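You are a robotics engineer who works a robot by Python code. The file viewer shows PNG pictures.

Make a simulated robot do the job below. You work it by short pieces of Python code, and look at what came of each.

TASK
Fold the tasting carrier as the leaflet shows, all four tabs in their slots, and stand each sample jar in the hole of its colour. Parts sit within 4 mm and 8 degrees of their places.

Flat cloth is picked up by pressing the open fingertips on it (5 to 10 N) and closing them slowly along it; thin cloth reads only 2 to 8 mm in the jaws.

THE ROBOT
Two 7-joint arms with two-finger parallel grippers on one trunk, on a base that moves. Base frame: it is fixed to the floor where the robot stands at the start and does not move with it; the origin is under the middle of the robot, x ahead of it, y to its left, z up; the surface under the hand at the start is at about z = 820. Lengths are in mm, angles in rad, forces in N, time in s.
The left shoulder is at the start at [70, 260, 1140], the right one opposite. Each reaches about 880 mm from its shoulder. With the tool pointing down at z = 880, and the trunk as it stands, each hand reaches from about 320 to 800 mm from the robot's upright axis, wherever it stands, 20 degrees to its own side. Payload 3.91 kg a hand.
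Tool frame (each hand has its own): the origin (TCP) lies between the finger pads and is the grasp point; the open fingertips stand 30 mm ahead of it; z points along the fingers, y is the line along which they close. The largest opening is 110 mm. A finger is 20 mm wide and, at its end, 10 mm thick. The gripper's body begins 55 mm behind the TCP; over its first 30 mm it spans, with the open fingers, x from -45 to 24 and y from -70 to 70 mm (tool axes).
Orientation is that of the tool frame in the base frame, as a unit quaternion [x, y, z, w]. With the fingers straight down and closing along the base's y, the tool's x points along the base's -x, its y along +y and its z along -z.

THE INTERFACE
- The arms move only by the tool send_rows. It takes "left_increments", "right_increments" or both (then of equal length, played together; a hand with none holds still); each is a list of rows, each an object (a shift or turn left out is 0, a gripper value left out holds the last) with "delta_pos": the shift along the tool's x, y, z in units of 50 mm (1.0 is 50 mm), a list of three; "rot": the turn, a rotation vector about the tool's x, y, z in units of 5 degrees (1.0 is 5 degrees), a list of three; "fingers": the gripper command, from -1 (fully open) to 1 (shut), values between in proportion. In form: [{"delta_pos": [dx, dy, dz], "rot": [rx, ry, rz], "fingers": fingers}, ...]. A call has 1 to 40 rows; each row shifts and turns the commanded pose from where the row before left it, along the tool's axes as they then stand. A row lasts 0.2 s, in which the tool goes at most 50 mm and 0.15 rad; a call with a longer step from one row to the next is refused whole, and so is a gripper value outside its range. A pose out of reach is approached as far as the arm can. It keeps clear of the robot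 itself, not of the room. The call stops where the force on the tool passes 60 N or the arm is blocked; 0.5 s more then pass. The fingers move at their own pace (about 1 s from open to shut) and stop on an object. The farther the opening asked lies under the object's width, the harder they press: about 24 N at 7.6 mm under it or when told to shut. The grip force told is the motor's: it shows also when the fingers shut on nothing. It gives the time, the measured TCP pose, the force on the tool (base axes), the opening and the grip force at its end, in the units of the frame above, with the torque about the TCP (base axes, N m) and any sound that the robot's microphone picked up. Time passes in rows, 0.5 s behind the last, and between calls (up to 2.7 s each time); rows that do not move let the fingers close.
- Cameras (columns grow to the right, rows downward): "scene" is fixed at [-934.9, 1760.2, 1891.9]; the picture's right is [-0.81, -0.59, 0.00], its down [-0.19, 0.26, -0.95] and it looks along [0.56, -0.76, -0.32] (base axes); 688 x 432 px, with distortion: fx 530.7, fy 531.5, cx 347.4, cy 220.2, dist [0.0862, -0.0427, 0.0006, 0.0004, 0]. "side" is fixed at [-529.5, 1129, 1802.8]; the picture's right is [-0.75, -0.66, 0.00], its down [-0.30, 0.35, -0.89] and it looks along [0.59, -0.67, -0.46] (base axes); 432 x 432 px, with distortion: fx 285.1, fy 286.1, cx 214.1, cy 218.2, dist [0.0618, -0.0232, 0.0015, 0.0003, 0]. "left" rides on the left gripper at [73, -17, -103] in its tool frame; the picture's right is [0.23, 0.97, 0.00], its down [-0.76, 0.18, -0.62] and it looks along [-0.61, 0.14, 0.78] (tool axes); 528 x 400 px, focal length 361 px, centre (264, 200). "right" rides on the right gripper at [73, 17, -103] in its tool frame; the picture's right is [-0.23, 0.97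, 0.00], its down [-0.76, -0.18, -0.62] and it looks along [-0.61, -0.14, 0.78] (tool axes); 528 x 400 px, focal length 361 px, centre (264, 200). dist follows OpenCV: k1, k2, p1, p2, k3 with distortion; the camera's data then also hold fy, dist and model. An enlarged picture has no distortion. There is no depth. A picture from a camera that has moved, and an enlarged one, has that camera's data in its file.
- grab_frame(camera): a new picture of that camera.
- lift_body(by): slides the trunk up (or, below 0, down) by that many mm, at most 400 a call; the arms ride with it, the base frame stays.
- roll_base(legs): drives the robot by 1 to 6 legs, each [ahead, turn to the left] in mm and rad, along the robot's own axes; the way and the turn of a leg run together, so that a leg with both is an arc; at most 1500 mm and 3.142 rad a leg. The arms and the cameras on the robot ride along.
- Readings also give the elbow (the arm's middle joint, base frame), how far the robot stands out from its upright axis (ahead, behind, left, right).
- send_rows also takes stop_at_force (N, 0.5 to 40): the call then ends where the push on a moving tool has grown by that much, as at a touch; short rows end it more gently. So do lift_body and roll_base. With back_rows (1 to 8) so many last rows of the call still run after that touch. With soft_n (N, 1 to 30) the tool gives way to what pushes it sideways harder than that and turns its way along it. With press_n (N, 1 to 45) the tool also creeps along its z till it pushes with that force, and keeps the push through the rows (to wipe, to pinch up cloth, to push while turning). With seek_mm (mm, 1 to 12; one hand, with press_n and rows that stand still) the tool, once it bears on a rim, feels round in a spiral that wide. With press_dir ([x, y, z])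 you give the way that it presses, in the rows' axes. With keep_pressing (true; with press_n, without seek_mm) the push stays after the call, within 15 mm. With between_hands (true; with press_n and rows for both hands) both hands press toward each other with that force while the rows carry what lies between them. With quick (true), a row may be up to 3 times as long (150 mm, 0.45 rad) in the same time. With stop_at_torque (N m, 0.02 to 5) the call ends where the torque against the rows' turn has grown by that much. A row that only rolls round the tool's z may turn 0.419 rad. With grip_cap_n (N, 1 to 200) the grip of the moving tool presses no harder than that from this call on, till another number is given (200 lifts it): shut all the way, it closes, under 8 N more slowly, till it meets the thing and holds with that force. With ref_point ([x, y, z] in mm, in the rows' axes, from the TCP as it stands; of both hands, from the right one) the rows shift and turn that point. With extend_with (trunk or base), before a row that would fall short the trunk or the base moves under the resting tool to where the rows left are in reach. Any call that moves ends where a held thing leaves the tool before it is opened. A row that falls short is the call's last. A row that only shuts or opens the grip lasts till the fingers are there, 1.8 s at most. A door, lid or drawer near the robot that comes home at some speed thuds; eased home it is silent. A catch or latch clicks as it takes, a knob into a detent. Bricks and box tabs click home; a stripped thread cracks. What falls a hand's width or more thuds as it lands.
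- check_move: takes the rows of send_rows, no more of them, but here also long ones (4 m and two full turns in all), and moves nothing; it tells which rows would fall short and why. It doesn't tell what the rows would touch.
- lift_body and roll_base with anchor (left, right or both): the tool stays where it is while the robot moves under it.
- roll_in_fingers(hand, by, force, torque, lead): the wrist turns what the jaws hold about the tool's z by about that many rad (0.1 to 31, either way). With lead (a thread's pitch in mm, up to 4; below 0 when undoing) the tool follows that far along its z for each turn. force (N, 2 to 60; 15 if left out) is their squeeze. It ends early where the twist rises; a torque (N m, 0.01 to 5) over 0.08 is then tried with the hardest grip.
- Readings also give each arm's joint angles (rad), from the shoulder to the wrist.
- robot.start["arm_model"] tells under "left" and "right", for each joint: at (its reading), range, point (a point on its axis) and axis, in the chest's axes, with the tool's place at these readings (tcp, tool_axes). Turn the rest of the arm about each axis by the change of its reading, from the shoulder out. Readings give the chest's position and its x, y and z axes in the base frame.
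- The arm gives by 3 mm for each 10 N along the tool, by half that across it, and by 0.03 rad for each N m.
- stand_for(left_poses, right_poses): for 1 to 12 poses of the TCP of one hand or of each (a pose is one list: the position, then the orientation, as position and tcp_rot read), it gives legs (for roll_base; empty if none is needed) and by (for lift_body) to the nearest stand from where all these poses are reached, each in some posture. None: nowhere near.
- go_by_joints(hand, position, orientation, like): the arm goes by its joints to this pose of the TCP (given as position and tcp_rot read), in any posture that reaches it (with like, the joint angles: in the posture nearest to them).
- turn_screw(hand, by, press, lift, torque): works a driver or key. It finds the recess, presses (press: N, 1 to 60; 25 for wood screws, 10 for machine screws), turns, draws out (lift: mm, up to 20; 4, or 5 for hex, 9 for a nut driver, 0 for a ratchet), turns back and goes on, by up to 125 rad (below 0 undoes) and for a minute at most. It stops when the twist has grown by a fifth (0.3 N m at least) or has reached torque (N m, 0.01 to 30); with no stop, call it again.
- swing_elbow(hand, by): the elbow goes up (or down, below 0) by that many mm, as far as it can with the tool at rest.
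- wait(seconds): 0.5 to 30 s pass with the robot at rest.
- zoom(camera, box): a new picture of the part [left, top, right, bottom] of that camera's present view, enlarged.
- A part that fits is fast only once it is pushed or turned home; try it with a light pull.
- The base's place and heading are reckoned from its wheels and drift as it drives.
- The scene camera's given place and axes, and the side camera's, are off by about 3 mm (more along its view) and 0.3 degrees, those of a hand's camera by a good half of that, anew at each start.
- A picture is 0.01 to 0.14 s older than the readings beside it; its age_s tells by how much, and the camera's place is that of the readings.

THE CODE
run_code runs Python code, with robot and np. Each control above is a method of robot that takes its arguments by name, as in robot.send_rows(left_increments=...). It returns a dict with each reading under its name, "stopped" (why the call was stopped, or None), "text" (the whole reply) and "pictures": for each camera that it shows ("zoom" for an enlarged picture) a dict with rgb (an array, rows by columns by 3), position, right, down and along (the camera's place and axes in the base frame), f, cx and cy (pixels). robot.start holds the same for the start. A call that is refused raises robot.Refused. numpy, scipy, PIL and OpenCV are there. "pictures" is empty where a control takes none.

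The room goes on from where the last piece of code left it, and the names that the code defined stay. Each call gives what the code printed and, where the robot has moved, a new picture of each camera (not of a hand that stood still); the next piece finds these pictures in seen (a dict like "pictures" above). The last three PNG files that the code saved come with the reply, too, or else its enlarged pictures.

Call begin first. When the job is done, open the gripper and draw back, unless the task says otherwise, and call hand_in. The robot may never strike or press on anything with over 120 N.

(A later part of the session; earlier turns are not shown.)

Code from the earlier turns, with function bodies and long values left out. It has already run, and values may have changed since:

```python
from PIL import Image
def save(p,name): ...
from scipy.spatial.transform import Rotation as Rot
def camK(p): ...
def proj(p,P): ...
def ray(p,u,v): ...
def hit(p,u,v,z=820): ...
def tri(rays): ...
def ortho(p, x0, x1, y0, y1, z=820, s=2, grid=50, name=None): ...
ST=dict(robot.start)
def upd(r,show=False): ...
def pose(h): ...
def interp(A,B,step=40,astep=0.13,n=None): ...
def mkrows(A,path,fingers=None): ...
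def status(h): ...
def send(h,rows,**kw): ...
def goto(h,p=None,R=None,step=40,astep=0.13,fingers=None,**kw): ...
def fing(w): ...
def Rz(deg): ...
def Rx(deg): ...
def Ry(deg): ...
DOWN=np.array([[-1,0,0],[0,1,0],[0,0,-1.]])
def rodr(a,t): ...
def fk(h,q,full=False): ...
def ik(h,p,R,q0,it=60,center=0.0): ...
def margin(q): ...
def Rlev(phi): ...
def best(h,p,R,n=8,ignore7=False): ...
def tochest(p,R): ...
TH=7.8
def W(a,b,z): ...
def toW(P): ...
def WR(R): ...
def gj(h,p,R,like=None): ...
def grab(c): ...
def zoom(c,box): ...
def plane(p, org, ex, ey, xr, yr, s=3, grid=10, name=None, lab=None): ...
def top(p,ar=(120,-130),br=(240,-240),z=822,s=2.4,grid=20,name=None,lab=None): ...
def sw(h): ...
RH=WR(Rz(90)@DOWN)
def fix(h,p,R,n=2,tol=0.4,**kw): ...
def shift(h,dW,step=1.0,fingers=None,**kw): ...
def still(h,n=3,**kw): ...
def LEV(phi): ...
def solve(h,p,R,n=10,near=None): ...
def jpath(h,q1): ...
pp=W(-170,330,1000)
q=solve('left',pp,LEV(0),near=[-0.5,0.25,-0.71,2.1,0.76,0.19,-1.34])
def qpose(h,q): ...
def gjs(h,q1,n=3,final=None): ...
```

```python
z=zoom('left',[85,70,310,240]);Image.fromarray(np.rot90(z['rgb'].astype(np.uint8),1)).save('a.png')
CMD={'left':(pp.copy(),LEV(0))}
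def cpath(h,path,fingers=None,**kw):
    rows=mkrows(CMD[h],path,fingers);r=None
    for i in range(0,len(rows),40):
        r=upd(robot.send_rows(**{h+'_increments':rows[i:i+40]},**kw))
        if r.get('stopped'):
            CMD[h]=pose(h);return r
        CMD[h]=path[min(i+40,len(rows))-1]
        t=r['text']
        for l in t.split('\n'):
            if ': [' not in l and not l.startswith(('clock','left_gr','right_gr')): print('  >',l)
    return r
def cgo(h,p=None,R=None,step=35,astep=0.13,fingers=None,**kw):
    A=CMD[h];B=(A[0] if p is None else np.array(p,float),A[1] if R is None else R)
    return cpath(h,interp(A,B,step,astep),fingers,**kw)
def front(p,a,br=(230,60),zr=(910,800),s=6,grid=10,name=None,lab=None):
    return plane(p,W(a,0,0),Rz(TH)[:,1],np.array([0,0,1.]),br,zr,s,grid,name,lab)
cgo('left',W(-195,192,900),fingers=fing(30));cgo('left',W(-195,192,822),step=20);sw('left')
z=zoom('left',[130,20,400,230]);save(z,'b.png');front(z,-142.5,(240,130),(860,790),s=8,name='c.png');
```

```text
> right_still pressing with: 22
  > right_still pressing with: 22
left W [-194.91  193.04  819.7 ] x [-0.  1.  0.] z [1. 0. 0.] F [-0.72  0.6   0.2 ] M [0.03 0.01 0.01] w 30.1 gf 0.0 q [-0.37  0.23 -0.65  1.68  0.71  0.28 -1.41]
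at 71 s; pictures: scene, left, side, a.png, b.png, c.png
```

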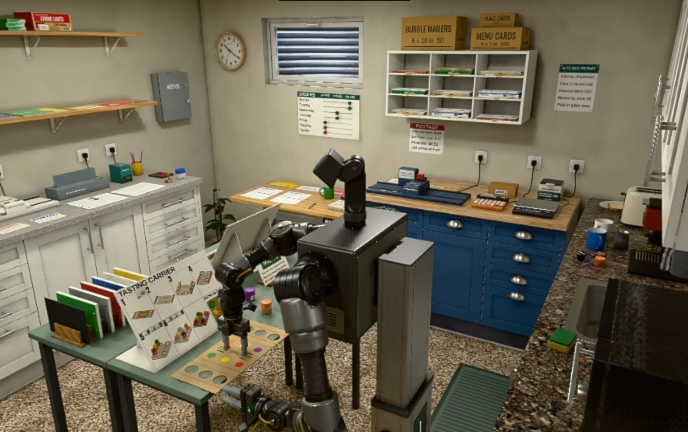

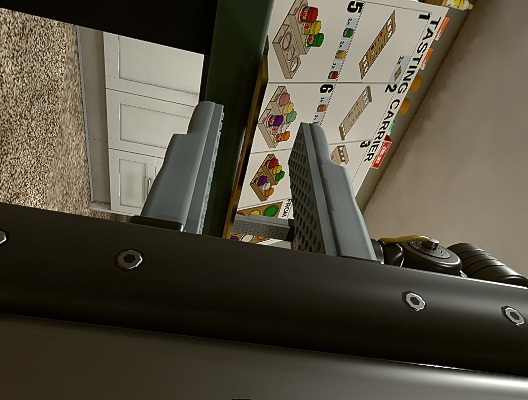

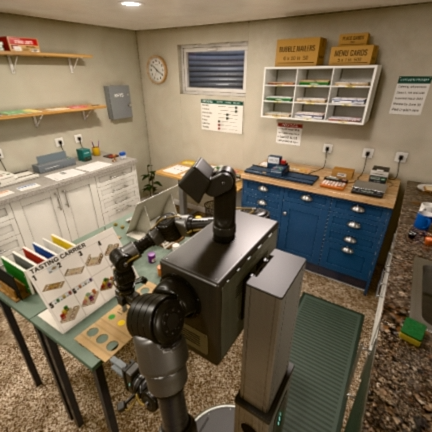

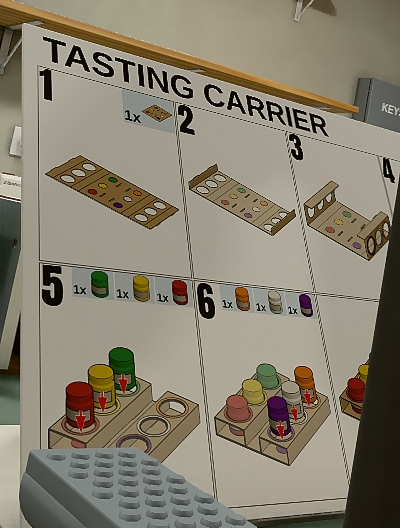

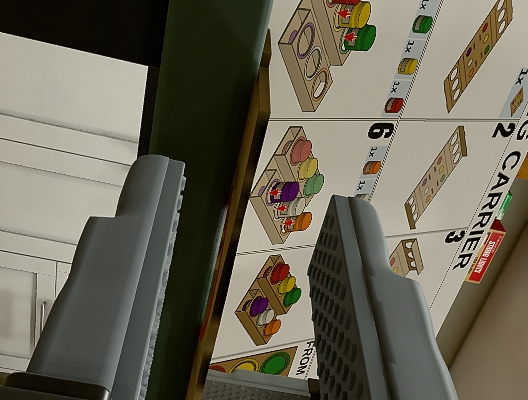

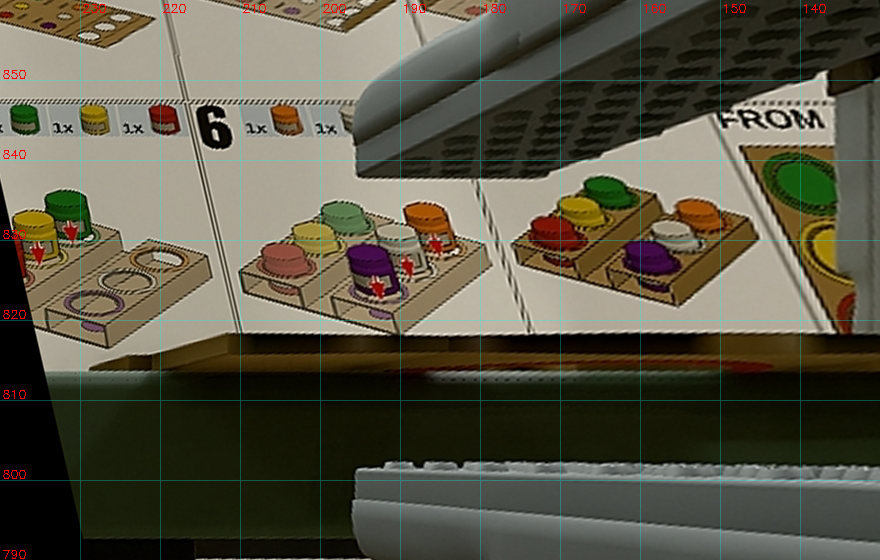

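```python
CAL=[]
def roll_to(h,phi0,phi1,p=None,fingers=None):
    p=CMD[h][0] if p is None else p
    n=int(np.ceil(abs(phi1-phi0)/15))
    return cpath(h,[(p,LEV(phi0+(phi1-phi0)*t)) for t in np.arange(1,n+1)/n],fingers)
def zoomat(c,P,half=50,base=None):
    f=base or grab(c);u,v=proj(f,P)
    u=np.clip(u,half*1.32,528-half*1.32);v=np.clip(v,half,400-half)
    return zoom(c,[u-half*1.32,v-half,u+half*1.32,v+half])
cgo('left',W(-195,205,824),fingers=fing(70))
ims=[]
for a,b in[(0,90),(90,0),(0,-90),(-90,-180)]:
    roll_to('left',a,b);sw('left')
    z=zoomat('left',W(-142.5,207,821),45);CAL.append((z,pose('left')))
    front(z,-142.5,(232,182),(845,800),s=10,grid=5,lab=10,name='t.png');ims.append(np.array(Image.open('t.png')))
Image.fromarray(np.vstack([np.hstack(ims[:2]),np.hstack(ims[2:])])).save('a.png')
import os;os.remove('t.png')
```

```text
> right_still pressing with: 22
  > right_still pressing with: 22
left W [-194.67  204.31  824.4 ] x [-0.   -0.01  1.  ] z [ 1. -0.  0.] F [ 0.55 -0.38  0.2 ] M [ 0.04 -0.02  0.02] w 70.1 gf 0.1 q [-0.28  0.35 -0.87  1.68  0.94  0.2  -2.87]
  > right_still pressing with: 22
left W [-194.81  204.03  824.  ] x [-0.  1. -0.] z [1. 0. 0.] F [-0.14 -0.28 -0.3 ] M [ 0.02 -0.01 -0.02] w 70.1 gf 0.2 q [-0.39  0.25 -0.62  1.71  0.69  0.27 -1.39]
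  > right_still pressing with: 22
left W [-194.65  204.51  824.  ] x [-0. -0. -1.] z [ 1.  0. -0.] F [-0.41 -0.04  0.6 ] M [ 0.01 -0.    0.  ] w 70.1 gf 0.0 q [-0.46  0.12 -0.39  1.73  0.41  0.32  0.07]
  > right_still pressing with: 22
left W [-194.88  205.04  822.3 ] x [-0. -1.  0.] z [ 1. -0.  0.] F [ 0.58  0.53 -0.2 ] M [ 0.01 -0.    0.05] w 70.1 gf 0.1 q [-0.51 -0.04 -0.13  1.74  0.09  0.35  1.5 ]
at 79 s; pictures: scene, left, side, a.png
```

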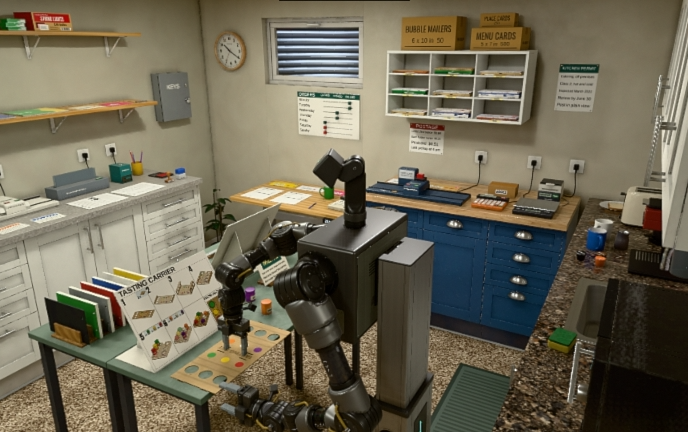

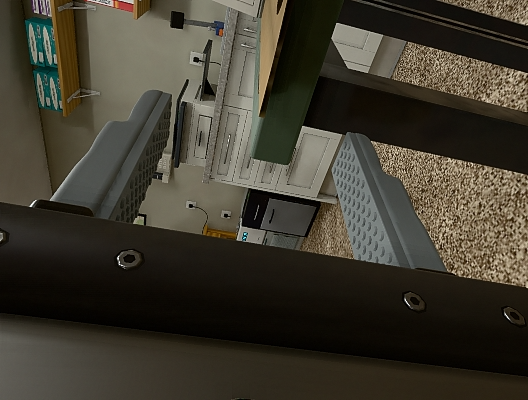

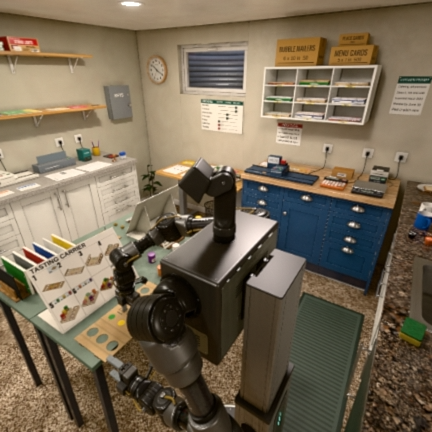

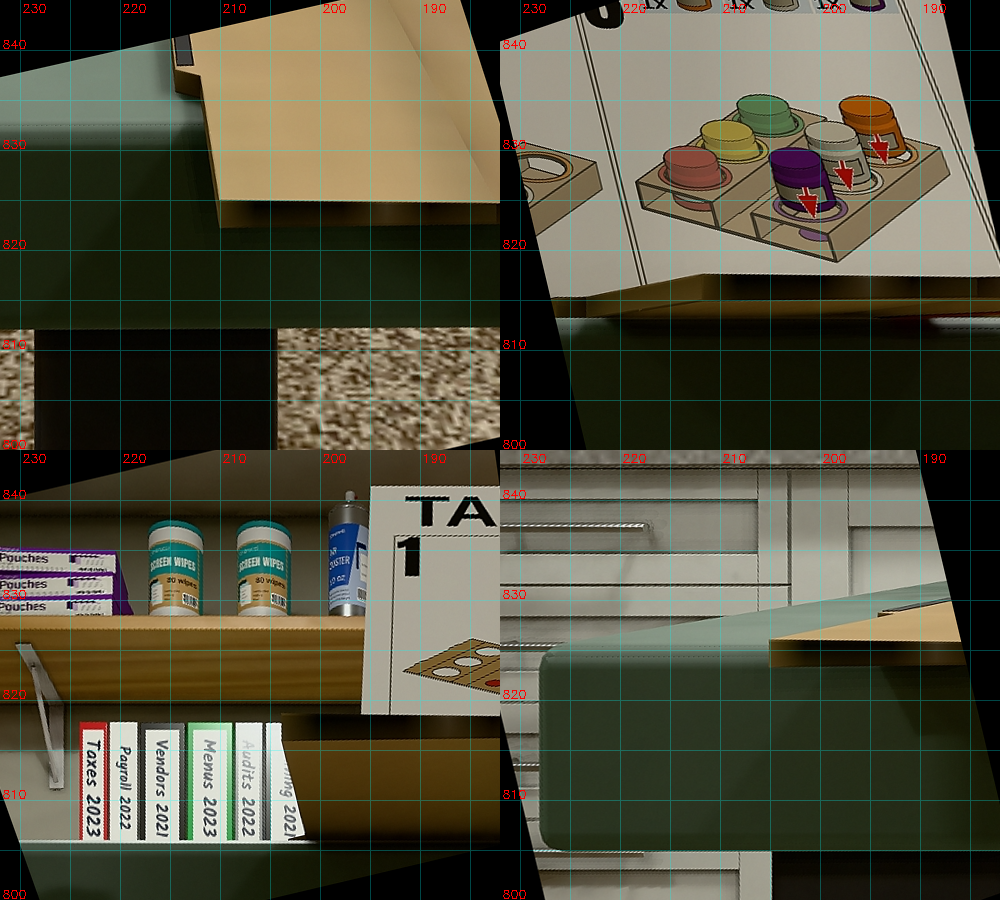

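```python
COFF={'left':np.array([-3.0,3.2,0]),'right':np.zeros(3)}
_grab=robot.grab_frame;_zoom=robot.zoom
def _cor(c,p):
    p=dict(p)
    if c in COFF:
        T={'left':np.array([[0.23,0.97,0.0],[-0.76,0.18,-0.62],[-0.61,0.14,0.78]]),'right':np.array([[-0.23,0.97,0],[-0.76,-0.18,-0.62],[-0.61,-0.14,0.78]])}[c]
        p['position']=np.array(p['position'])+pose(c)[1]@COFF[c]
    return p
def grab(c): return _cor(c,robot.grab_frame(camera=c)['pictures'][c])
def zoom(c,box): return _cor(c,robot.zoom(camera=c,box=[int(x) for x in box])['pictures']['zoom'])
U1,L1,L2,L3=83.5,30.5,65.0,28.3
BC={'left':0.3,'right':-1.5};ZC={'left':820.4,'right':821.8};SIDE={'left':1,'right':-1}
def dd(a): return np.array([np.cos(np.radians(a)),np.sin(np.radians(a))])
def chain(t1,t2,t3,g=L3):
    h1=np.array([U1,0]);h2=h1+L1*dd(t1);h3=h2+L2*dd(t1+t2);return h1,h2,h3,h3+g*dd(t1+t2+t3)
def fpose(h,t,g,a,flip=0,off=(0,0)):
    s=SIDE[h];e=chain(*t,g)[3]+np.array(off);al=sum(t)+flip
    return W(a,BC[h]+s*e[0],ZC[h]+e[1]),LEV(al if s>0 else 180-al)
roll_to('left',-180,0,fingers=fing(24))
AG=-153.5;G=19
p,R=fpose('left',(0,0,0),G,-190);cgo('left',p,R)
r=cgo('left',fpose('left',(0,0,0),G,AG)[0],step=3,stop_at_force=4);sw('left')
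z=zoomat('left',W(-142.5,200,821),80);save(z,'a.png')
```

```text
> right_still pressing with: 22
  > right_still pressing with: 22
  > right_still pressing with: 22
left W [-153.89  198.42  820.8 ] x [0. 1. 0.] z [ 1. -0.  0.] F [-1.66  0.43 -0.4 ] M [ 0.02  0.02 -0.05] w 24.2 gf 0.1 q [-0.29  0.22 -0.61  1.64  0.65  0.23 -1.39]
at 87 s; pictures: scene, left, side, a.png
```

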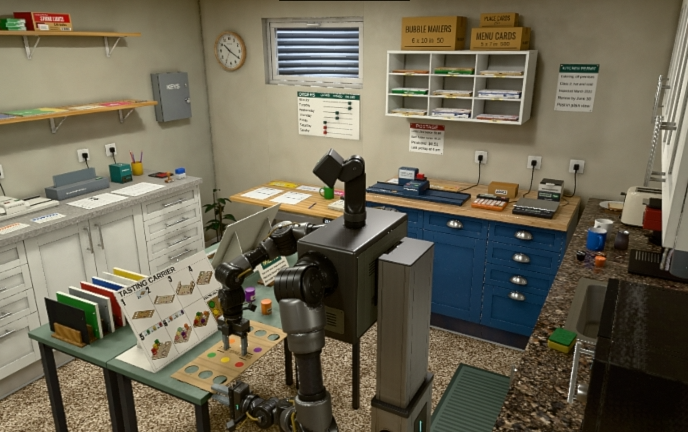

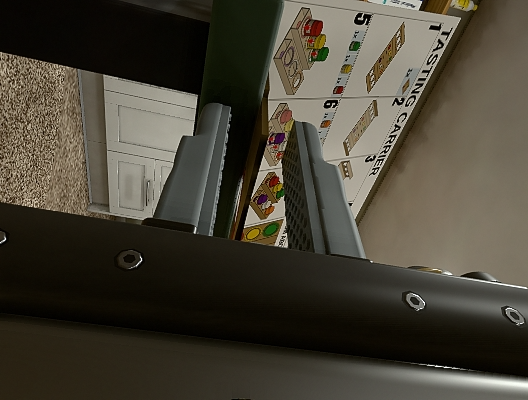

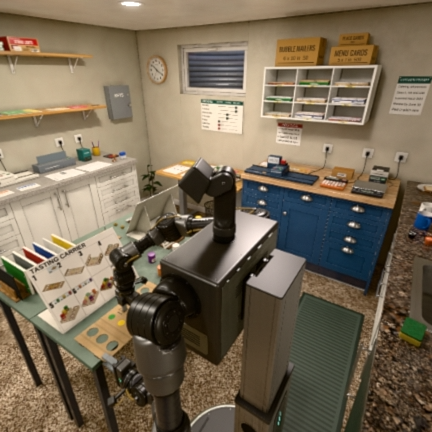

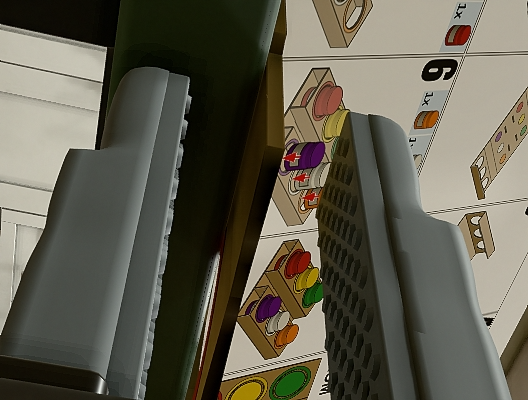

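```python
def hold(h,n=3,fingers=None,**kw):
    row={'delta_pos':[0,0,0]}
    if fingers is not None: row['fingers']=fingers
    return upd(robot.send_rows(**{h+'_increments':[dict(row) for _ in range(n)]},**kw))
def FM(h):
    return Rz(-TH)@np.array(ST[h+'_wrist_force']),Rz(-TH)@np.array(ST[h+'_moment'])
def fl(h,tag=''):
    F,M=FM(h);p,R=pose(h);o='right' if h=='left' else 'left'
    print(tag,'p',toW(p).round(1),'F',F.round(1),'M',M.round(2),'w',ST[h+'_grip_width'],'gf',ST[h+'_grasp_force'],'| other F',FM(o)[0].round(1))
hold('left',4);fl('left','free')
hold('left',2,fing(9));hold('left',5,1);fl('left','shut')
def fold(h,t0,t1,g,a,flip=0,off=(0,0),dstep=4,tail=3,**kw):
    t0=np.array(t0,float);t1=np.array(t1,float)
    n=int(np.ceil(max(np.abs(t1-t0).max(),abs((t1-t0).sum()))/dstep))
    path=[fpose(h,t0+(t1-t0)*k/n,g,a,flip,off) for k in range(1,n+1)]
    return cpath(h,path+[path[-1]]*tail,**kw)
_cp=cpath
def cpath(h,path,fingers=None,**kw):
    rows=mkrows(CMD[h],path,fingers);r=None
    for row in rows:
        if np.abs(row['delta_pos']).max()<1e-9: row['delta_pos']=[0,0,0]
        if np.abs(row['rot']).max()<1e-7: row['rot']=[0,0,0]
    for i in range(0,len(rows),40):
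        r=upd(robot.send_rows(**{h+'_increments':rows[i:i+40]},**kw))
        for l in r['text'].split('\n'):
            if ': [' not in l and not l.startswith(('clock','left_gr','right_gr','stopped')) and 'still pressing' not in l: print('  >',l)
        if r.get('stopped'):
            CMD[h]=pose(h);return r
        CMD[h]=path[min(i+40,len(rows))-1]
    return r
for a in(0,10,20):
    r=fold('left',(0,0,a),(0,0,a+10),G,AG,dstep=2.5);fl('left',a+10)
    if r['stopped'] or np.linalg.norm(FM('left')[0])>12:break
save(zoomat('left',W(-142.5,190,825),90),'a.png')
```

```text
free p [-152.9  197.9  820.3] F [-0.8  0.5  0.9] M [0.   0.   0.02] w 24.2 gf 0.0 | other F [-1.8 -2.5 22.5]
shut p [-152.8  198.7  820.3] F [1.3 1.  2.8] M [-0.    0.07 -0.02] w 2.0 gf 24.0 | other F [-0.8 -2.4 23.5]
10 p [-153.2  197.9  824.9] F [-1.   1.   0.6] M [-0.04  0.03 -0.02] w 2.0 gf 24.4 | other F [-0.4 -3.1 22.2]
20 p [-152.2  197.3  827.5] F [0.2 0.6 3.4] M [-0.14  0.01  0.03] w 2.0 gf 24.3 | other F [-1.1 -2.  23.1]
30 p [-153.3  196.6  831.3] F [1.1 2.2 4.8] M [-0.16  0.03 -0.03] w 2.0 gf 24.1 | other F [-1.1 -2.4 22.5]
at 94 s; pictures: scene, left, side, a.png
```

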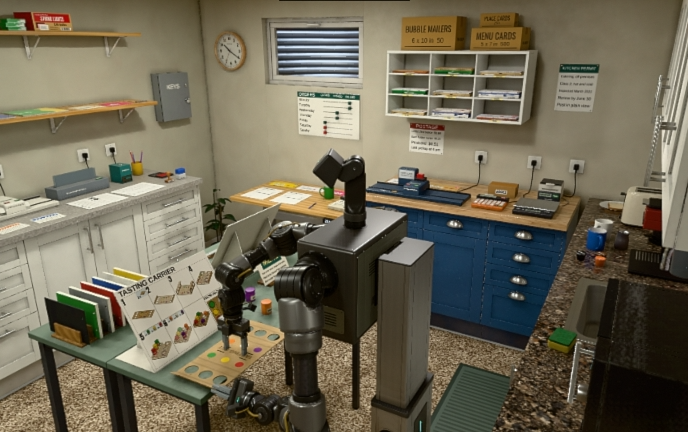

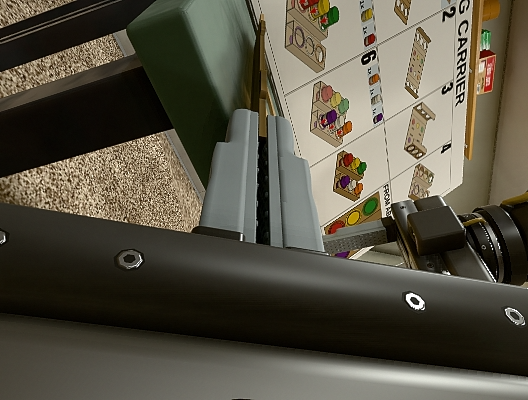

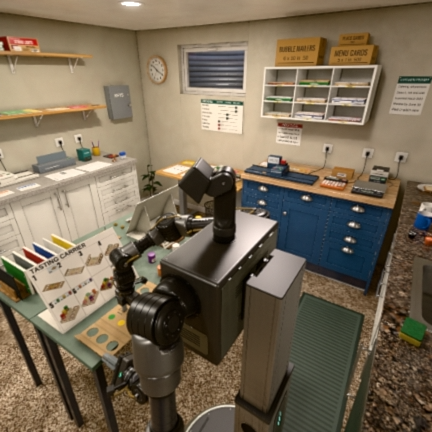

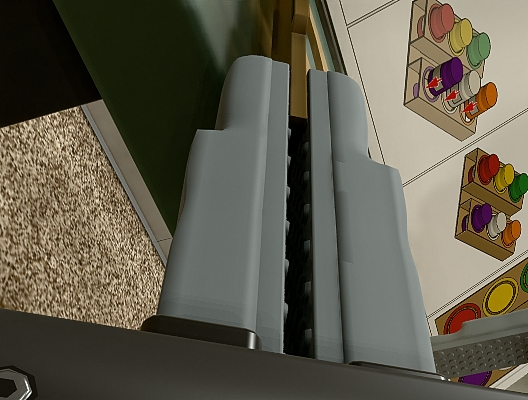

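```python
OFF=np.zeros(2)
def foldsteps(h,t0,t1,g,a,flip=0,inc=10,gain=0.08,fmax=14):
    global OFF
    t0=np.array(t0,float);t1=np.array(t1,float)
    n=int(np.ceil(np.abs(t1-t0).max()/inc))
    for k in range(n):
        ta=t0+(t1-t0)*k/n;tb=t0+(t1-t0)*(k+1)/n
        F=FM(h)[0];f=np.array([SIDE[h]*F[1],F[2]]);nf=np.linalg.norm(f)
        if nf>2.5: OFF=OFF+gain*f*(nf-2)/nf*1.5
        r=fold(h,ta,tb,g,a,flip,off=OFF,dstep=2.5);fl(h,f'{tb.round()} off {OFF.round(1)}')
        if r['stopped'] or np.linalg.norm(FM(h)[0])>fmax: print('halt');return tb
    return t1
T=foldsteps('left',(0,0,30),(0,0,90),G,AG)
z=zoom('left',[130,20,400,230]);save(z,'a.png');front(z,-142.5,(220,110),(870,800),s=8,name='b.png');
```

```text
[ 0.  0. 40.] off [0.2 0.4] p [-153.2  193.3  833.2] F [0.4 0.1 2. ] M [-0.12  0.12 -0.18] w 2.0 gf 24.2 | other F [ 0.4 -0.4 22.1]
[ 0.  0. 50.] off [0.2 0.4] p [-152.9  191.8  835.7] F [0.5 0.8 2. ] M [-0.06  0.02 -0.03] w 2.0 gf 23.7 | other F [ 0.2 -0.8 23. ]
[ 0.  0. 60.] off [0.2 0.4] p [-154.7  188.8  836.3] F [-0.1  1.2  2.8] M [-0.1   0.15 -0.09] w 2.0 gf 24.2 | other F [-0.2 -0.3 22.2]
[ 0.  0. 70.] off [0.2 0.5] p [-154.3  187.4  838.2] F [ 1.6 -0.1  2.4] M [-0.06 -0.09  0.02] w 2.0 gf 23.9 | other F [-0.4 -0.4 22.6]
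[ 0.  0. 80.] off [0.2 0.5] p [-153.9  184.2  839.6] F [1.6 1.  2.7] M [-0.08  0.13 -0.02] w 2.0 gf 23.7 | other F [ 0.6 -0.1 22.1]
[ 0.  0. 90.] off [0.2 0.6] p [-153.9  180.5  840.9] F [ 2.5 -0.4  1. ] M [-0.07 -0.    0.  ] w 2.0 gf 23.9 | other F [-0.4 -0.7 23.5]
at 103 s; pictures: scene, left, side, a.png, b.png
```

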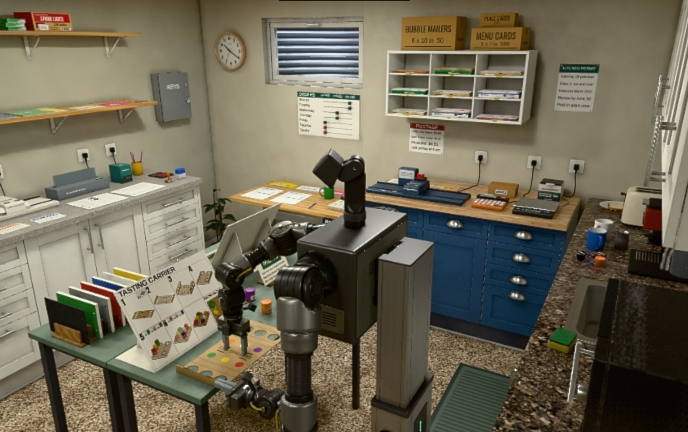

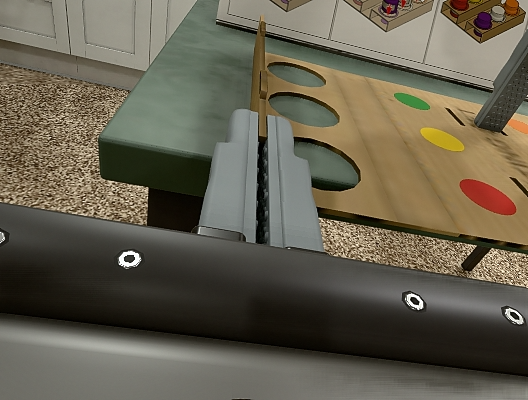

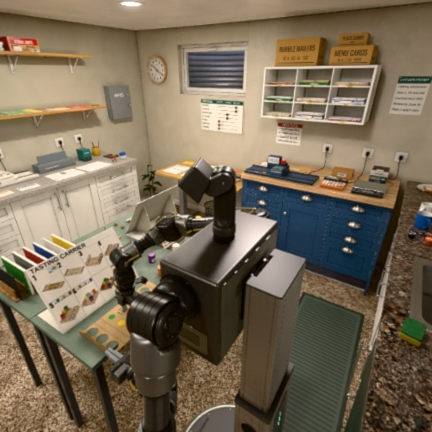

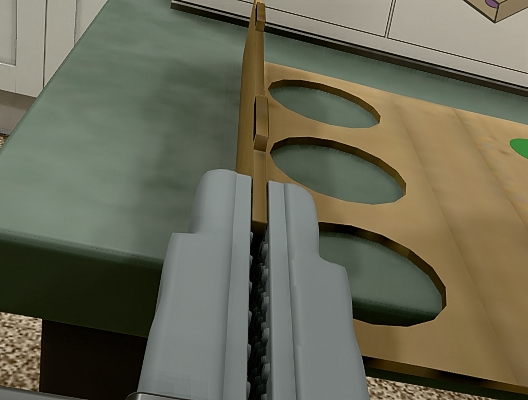

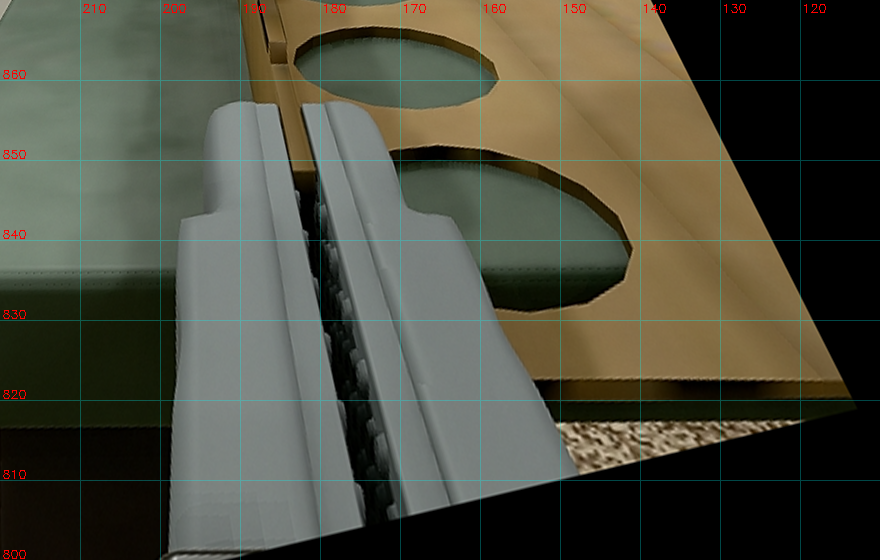

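```python
hold('left',5,fing(36));fl('left')
def cshift(h,dW,**kw): return cgo(h,CMD[h][0]+Rz(TH)@np.array(dW,float),**kw)
cshift('left',[-40,0,0],step=8);hold('left',4,fing(70))
z=zoom('left',[130,20,400,230]);front(z,-142.5,(220,110),(870,800),s=8,name='b.png');
```

```text
p [-154.6  181.   839. ] F [-0.1  0.8  0.6] M [ 0.    0.   -0.02] w 36.1 gf 0.0 | other F [-1.1  0.8 22.6]
at 108 s; pictures: scene, left, side, b.png
```

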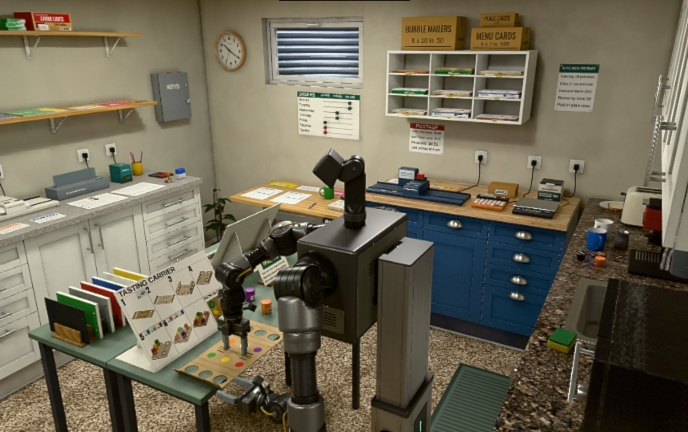

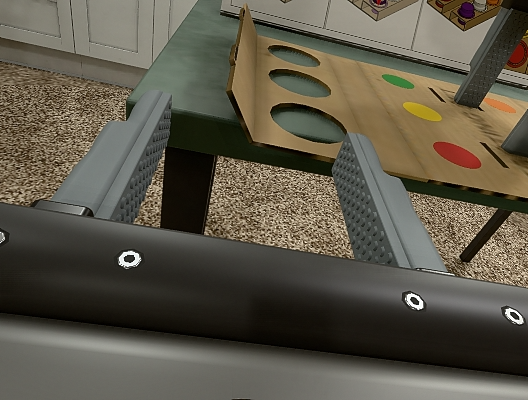

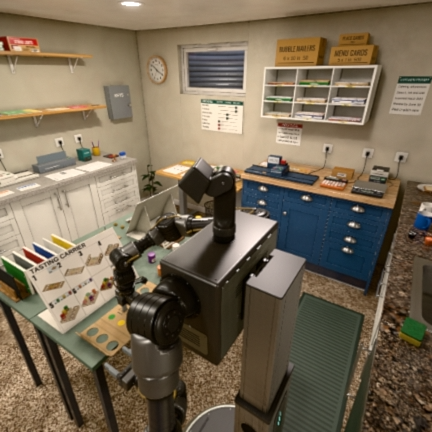

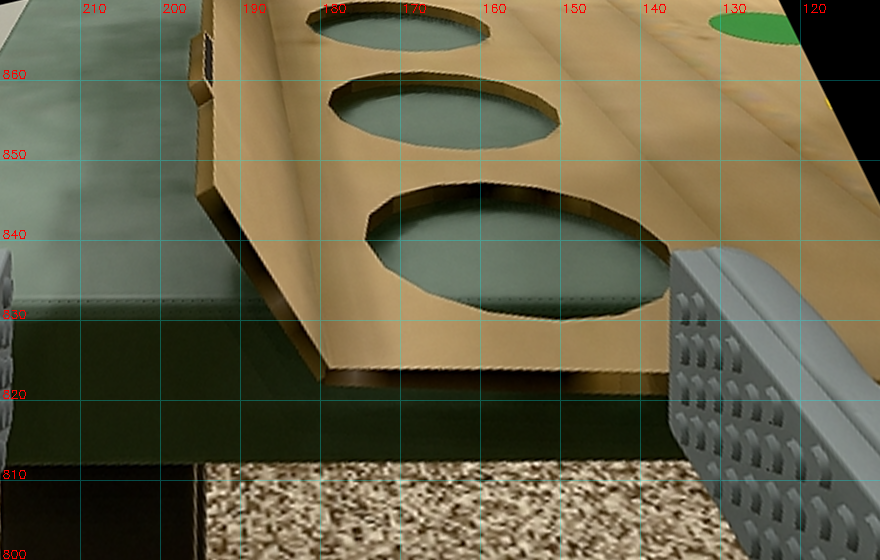

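```python
G=22;OFF=np.array([0.3,1.5])
p,R=fpose('left',(0,0,57),G,-192,-180,OFF)
roll_to('left',90,-123,fingers=fing(22));cgo('left',p,R)
r=cgo('left',fpose('left',(0,0,57),G,AG,-180,OFF)[0],step=3,stop_at_force=4);fl('left')
if not r['stopped']:
    hold('left',2,fing(9));hold('left',4,1);fl('left','shut')
    OFF=np.array([0.3,0.8])
    T=foldsteps('left',(0,0,57),(0,0,120),G,AG,-180,inc=13)
save(zoom('left',[130,20,400,230]),'a.png')
```

```text
p [-152.8  192.8  840. ] F [-0.5 -0.3 -0.5] M [-0.   -0.01 -0.01] w 22.3 gf 0.1 | other F [ 0.8 -0.1 22.9]
shut p [-152.6  191.5  838.5] F [ 0.1 -2.1  0.5] M [-0.03  0.01  0.02] w 2.1 gf 24.0 | other F [-0.1  0.  22.2]
[ 0.  0. 70.] off [0.3 0.8] p [-152.8  187.2  842.1] F [-1.2 -4.1  0. ] M [-0.09 -0.22  0.1 ] w 2.1 gf 24.1 | other F [ 0.4  0.6 22.6]
[ 0.  0. 82.] off [0.1 0.8] p [-153.2  183.5  843.7] F [ 1.3 -0.5  1.1] M [-0.09  0.13 -0.01] w 2.1 gf 24.2 | other F [-0.4 -0.2 22.9]
[ 0.  0. 95.] off [0.1 0.8] p [-153.   178.5  843.1] F [ 0.2 -1.6  0.6] M [-0.08  0.12  0.02] w 2.1 gf 24.0 | other F [-0.1  0.3 21.7]
[  0.   0. 107.] off [0.1 0.8] p [-153.2  173.8  842.7] F [1.1 0.6 1.9] M [-0.04  0.38  0.08] w 2.1 gf 24.1 | other F [ 0.7 -1.  22.5]
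[  0.   0. 120.] off [0.1 0.8] p [-152.7  169.2  839.5] F [ 2.5 -0.1  2.6] M [-0.06 -0.12 -0.03] w 2.1 gf 23.8 | other F [ 0.1  0.1 23.4]
at 127 s; pictures: scene, left, side, a.png
```

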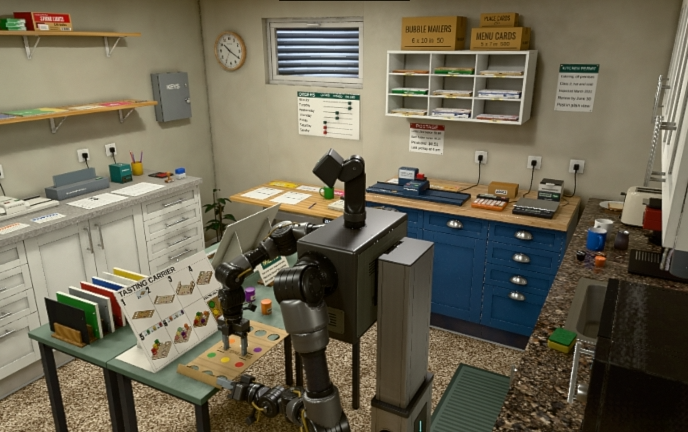

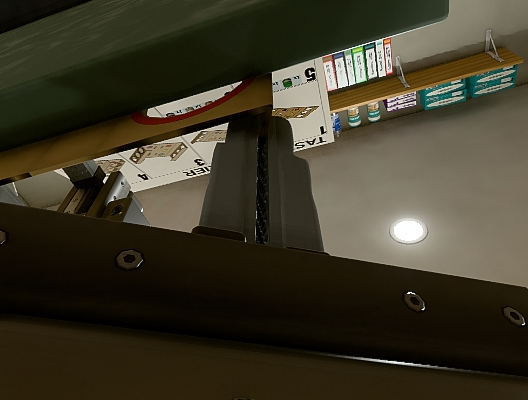

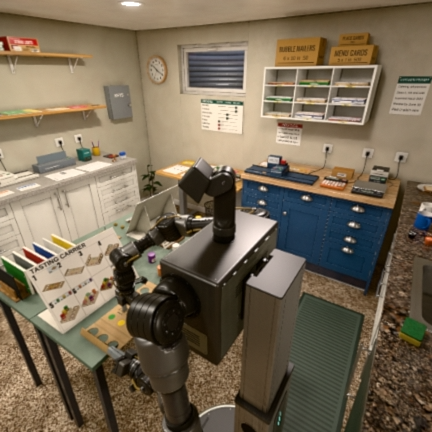

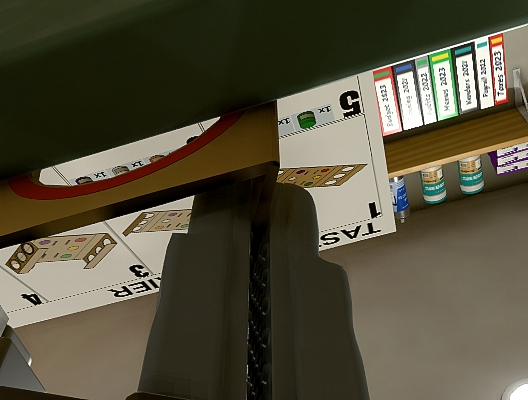

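```python
T=foldsteps('left',(0,0,120),(0,0,88),G,AG,-180,inc=16)
hold('left',4,fing(20));cshift('left',[-40,0,0],step=8)
roll_to('left',-92,90,fingers=fing(80))
z=zoom('left',[130,20,400,230]);front(z,-142.5,(220,110),(870,800),s=8,name='b.png');
top(grab('right'),(80,-170),(100,-100),z=823,s=3,grid=10,lab=20,name='a.png');
```

```text
[  0.   0. 104.] off [0.  0.9] p [-152.7  175.2  841.7] F [-0.7  0.7  0.6] M [-0.02 -0.03 -0.02] w 2.1 gf 23.4 | other F [-0.8 -0.1 22.9]
[ 0.  0. 88.] off [0.  0.9] p [-153.7  181.6  844.1] F [ 2.1 -2.4 -0.3] M [-0.08 -0.07  0.  ] w 2.1 gf 23.9 | other F [ 0.2 -0.3 23.4]
at 137 s; pictures: scene, left, side, b.png, a.png
```

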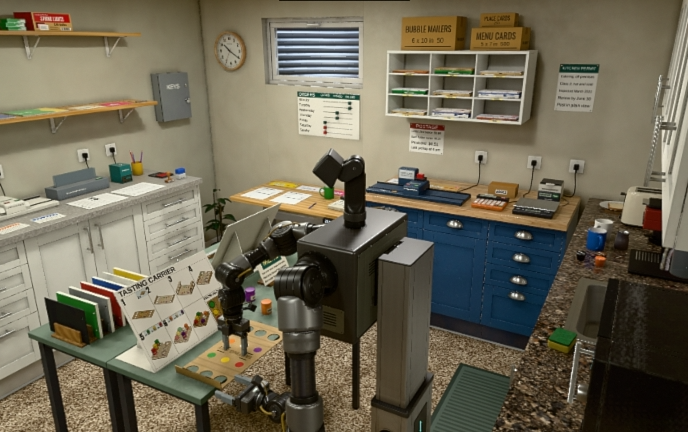

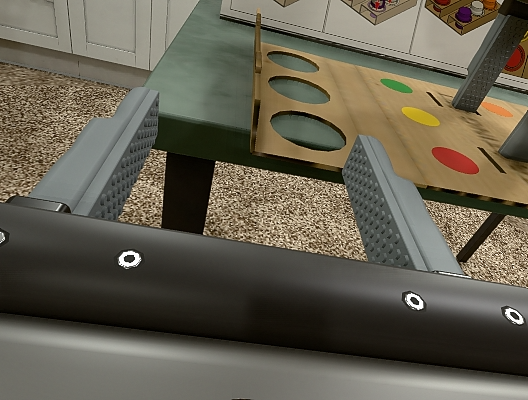

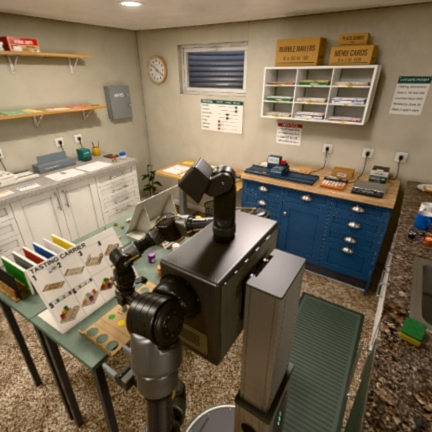

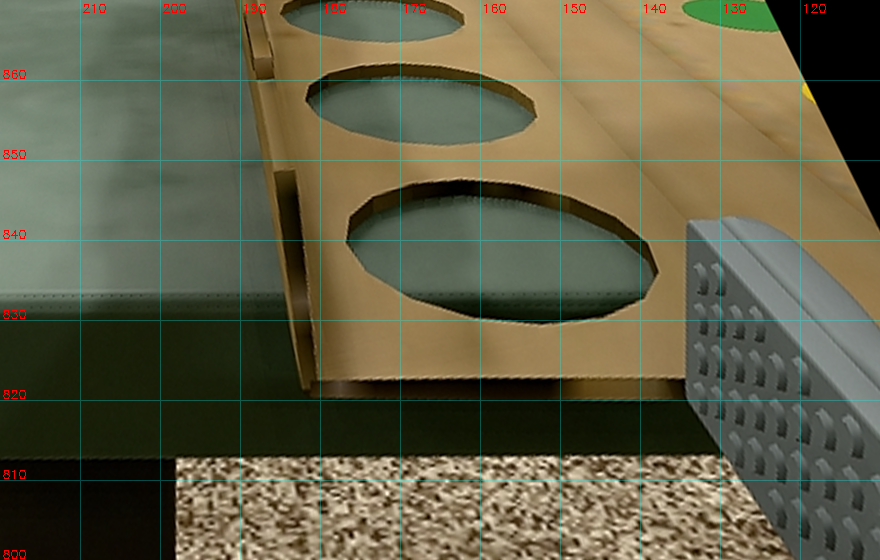

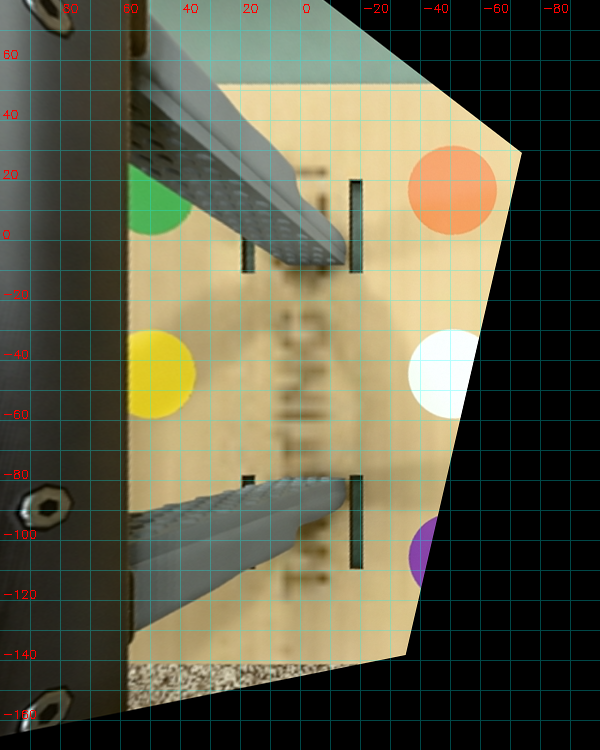

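```python
LH=WR(Rz(-90)@DOWN)
RHold={'left':LH,'right':RH}
CMD['right']=(pose('right')[0],RH)
cshift('right',[0,0,20],step=5);sw('right')
CMD['right']=(pose('right')[0],RH)
cgo('right',W(-60,-20,980));cgo('right',W(-120,-260,1020));sw('right')
cgo('left',W(-195,260,900));roll_to('left',90,0);cgo('left',W(-170,300,1000));sw('left')
QH=solve('left',W(-120,260,1020),LH,near=ST['right_joint angles']);print(QH);jpath('left',QH)
QL=solve('right',W(-170,-300,1000),LEV(180),near=ST['left_joint angles']);print(QL);jpath('right',QL)
```

```text
right W [-43.92  -5.29 862.9 ] x [-0. -1.  0.] z [-0. -0. -1.] F [ 0.45 -0.37  0.1 ] M [-0.02  0.   -0.01] w 70.2 gf 0.1 q [ 1.37 -0.08 -1.9   1.12 -1.2  -0.05  1.24]
right W [-119.27 -261.33 1020.4 ] x [ 0. -1.  0.] z [ 0.  0. -1.] F [0.32 0.16 0.6 ] M [-0.01  0.    0.  ] w 70.2 gf 0.0 q [ 1.8   0.67 -1.97  2.09 -1.26  0.03  1.4 ]
left W [-168.93  302.32 1001.8 ] x [-0.  1. -0.] z [1. 0. 0.] F [ 1.08 -0.25 -0.1 ] M [-0.   -0.02  0.02] w 79.3 gf 0.1 q [-0.36  0.67 -0.63  2.33  0.84 -0.23 -1.43]
[ 1.89  0.61 -2.15  2.04 -1.11  0.07  1.37]
  tip [-149.  303. 1004.] wrist [-369.  303. 1002.] elbow [-602.  478. 1001.]
  tip [-116.  129. 1063.] wrist [-305.  234. 1023.] elbow [-492.  471.  986.]
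  tip [-155.   -5. 1091.] wrist [-265.  181. 1050.] elbow [-383.  465. 1010.]
  tip [-213.  -64. 1059.] wrist [-235.  155. 1073.] elbow [-290.  460. 1072.]
  tip [-232.  -30.  990.] wrist [-201.  161. 1095.] elbow [-224.  457. 1164.]
  tip [-188.   89.  947.] wrist [-158.  199. 1136.] elbow [-194.  455. 1274.]
  tip [-120.  260.  990.] wrist [-120.  260. 1210.] elbow [-206.  455. 1388.]
[-0.38  0.6  -0.55  2.32  0.76 -0.25 -1.45]
  tip [-128. -260.  994.] wrist [-131. -260. 1214.] elbow [-204. -472. 1360.]
  tip [-190.  -95.  956.] wrist [-164. -202. 1146.] elbow [-197. -466. 1253.]
  tip [-230.   23.  997.] wrist [-201. -166. 1107.] elbow [-228. -463. 1149.]
  tip [-211.   60. 1065.] wrist [-231. -158. 1083.] elbow [-294. -460. 1061.]
  tip [-151.    6. 1098.] wrist [-258. -182. 1059.] elbow [-386. -460. 1000.]
  tip [-109. -125. 1067.] wrist [-297. -233. 1028.] elbow [-495. -460.  975.]
  tip [-140. -300. 1000.] wrist [-360. -300. 1000.] elbow [-606. -462.  989.]
at 146 s; pictures: scene, right, left, side
```

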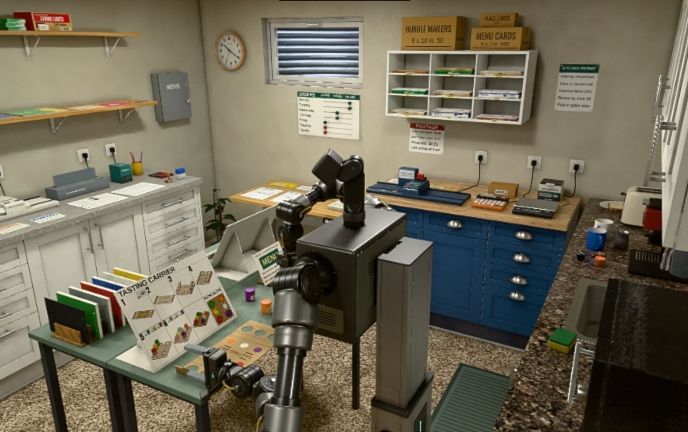

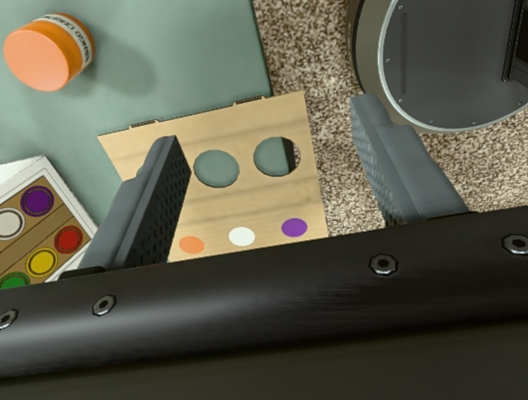

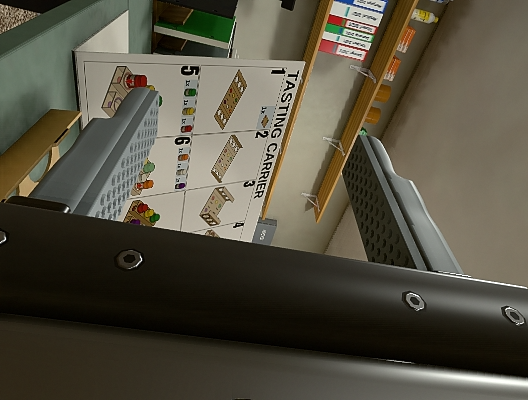

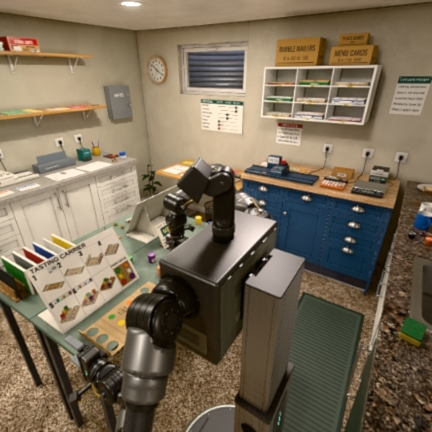

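```python
ok=gjs('right',QL,6,(W(-170,-300,1000),LEV(180)));sw('right')
if ok:
    CMD['right']=(W(-170,-300,1000),LEV(180))
    ok=gjs('left',QH,6,(W(-120,260,1020),LH));sw('left')
    if ok: CMD['left']=(W(-120,260,1020),LH)
```

```text
right W [-169.07 -299.93  999.8 ] x [-0. -1.  0.] z [ 1. -0. -0.] F [ 0.38  0.55 -0.3 ] M [ 0.04  0.01 -0.01] w 70.2 gf 0.0 q [-0.41  0.59 -0.55  2.34  0.77 -0.23 -1.47]
left W [-119.12  259.97 1019.6 ] x [ 0.  1. -0.] z [ 0. -0. -1.] F [-0.04  0.41  0.1 ] M [0.01 0.02 0.  ] w 79.3 gf 0.0 q [ 1.87  0.64 -2.09  2.09 -1.16  0.04  1.39]
at 165 s; pictures: scene, right, left, side
```

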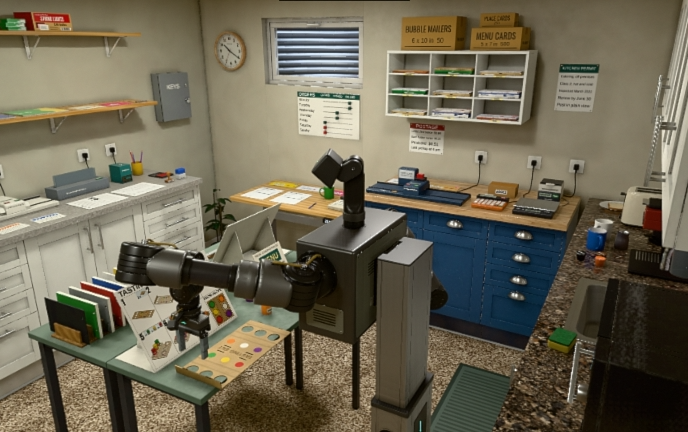

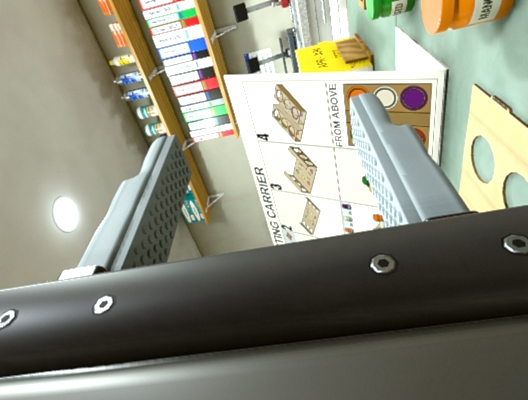

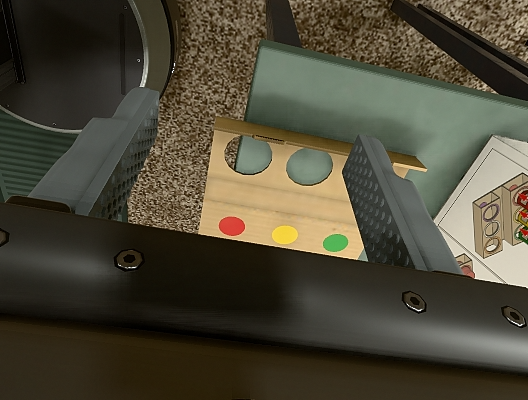

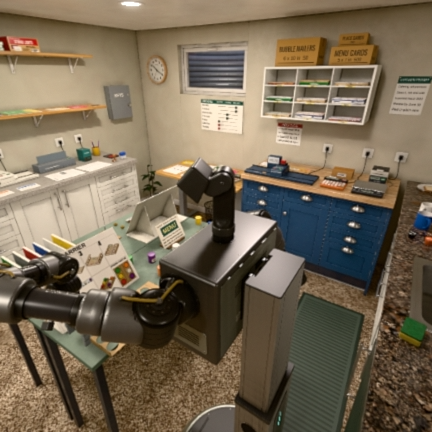

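```python
def sethold(h,b,a=-45,N=24):
    cgo(h,W(a,b,960),RHold[h],fingers=fing(70));cgo(h,W(a,b,861),step=15)
    r=cshift(h,[0,0,-13],step=0.8,stop_at_force=3);CMD[h]=(CMD[h][0],RHold[h])
    r=hold(h,9,press_n=N,keep_pressing=True);sw(h)
sethold('left',5)
top(grab('left'),(80,-170),(100,-100),z=822,s=3,grid=10,lab=20,name='b.png');
cgo('right',W(-195,-205,900));cgo('right',W(-195,-205,824),step=20)
ims=[]
for a,b in[(180,90),(90,180),(180,270),(270,360)]:
    roll_to('right',a,b);sw('right')
    z=zoomat('right',W(-142.5,-207,821),45)
    front(z,-142.5,(-182,-232),(845,800),s=10,grid=5,lab=10,name='t.png');ims.append(np.array(Image.open('t.png')))
Image.fromarray(np.vstack([np.hstack(ims[:2]),np.hstack(ims[2:])])).save('a.png');os.remove('t.png')
```

```text
STOPPED: stopped in row 12 (left hand): the force on the tool changed by as much as was asked; the commanded pose now lies on the row's line, as far along as the tool got
left W [-44.9    3.83 853.5 ] x [ 0.  1. -0.] z [ 0. -0. -1.] F [-0.35  2.57 22.7 ] M [ 0.1   0.19 -0.05] w 69.3 gf 0.2 q [ 1.44 -0.13 -2.14  1.15 -1.02  0.1   1.33]
right W [-194.17 -204.64  823.4 ] x [-0.    0.01  1.  ] z [ 1. -0.  0.] F [-0.55  0.38 -0.6 ] M [ 0.01 -0.03  0.02] w 70.2 gf 0.0 q [-0.26  0.35 -0.91  1.66  1.    0.2  -2.86]
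right W [-194.1  -204.85  823.2 ] x [-0. -1. -0.] z [ 1. -0.  0.] F [ 0.1  -0.01 -0.2 ] M [ 0.01  0.01 -0.02] w 70.2 gf 0.0 q [-0.37  0.26 -0.67  1.7   0.74  0.27 -1.38]
right W [-194.48 -204.7   823.5 ] x [ 0. -0. -1.] z [ 1. -0.  0.] F [ 0.54 -0.48  1.  ] M [-0.01  0.01 -0.03] w 70.2 gf 0.1 q [-0.46  0.13 -0.43  1.72  0.48  0.32  0.08]
right W [-194.03 -205.06  823.2 ] x [0.01 1.   0.  ] z [ 1.   -0.01  0.  ] F [-0.1   0.01 -0.3 ] M [ 0.01 -0.    0.02] w 70.2 gf 0.1 q [-0.51 -0.03 -0.17  1.73  0.15  0.35  1.51]
at 184 s; pictures: scene, right, left, side, b.png, a.png
```

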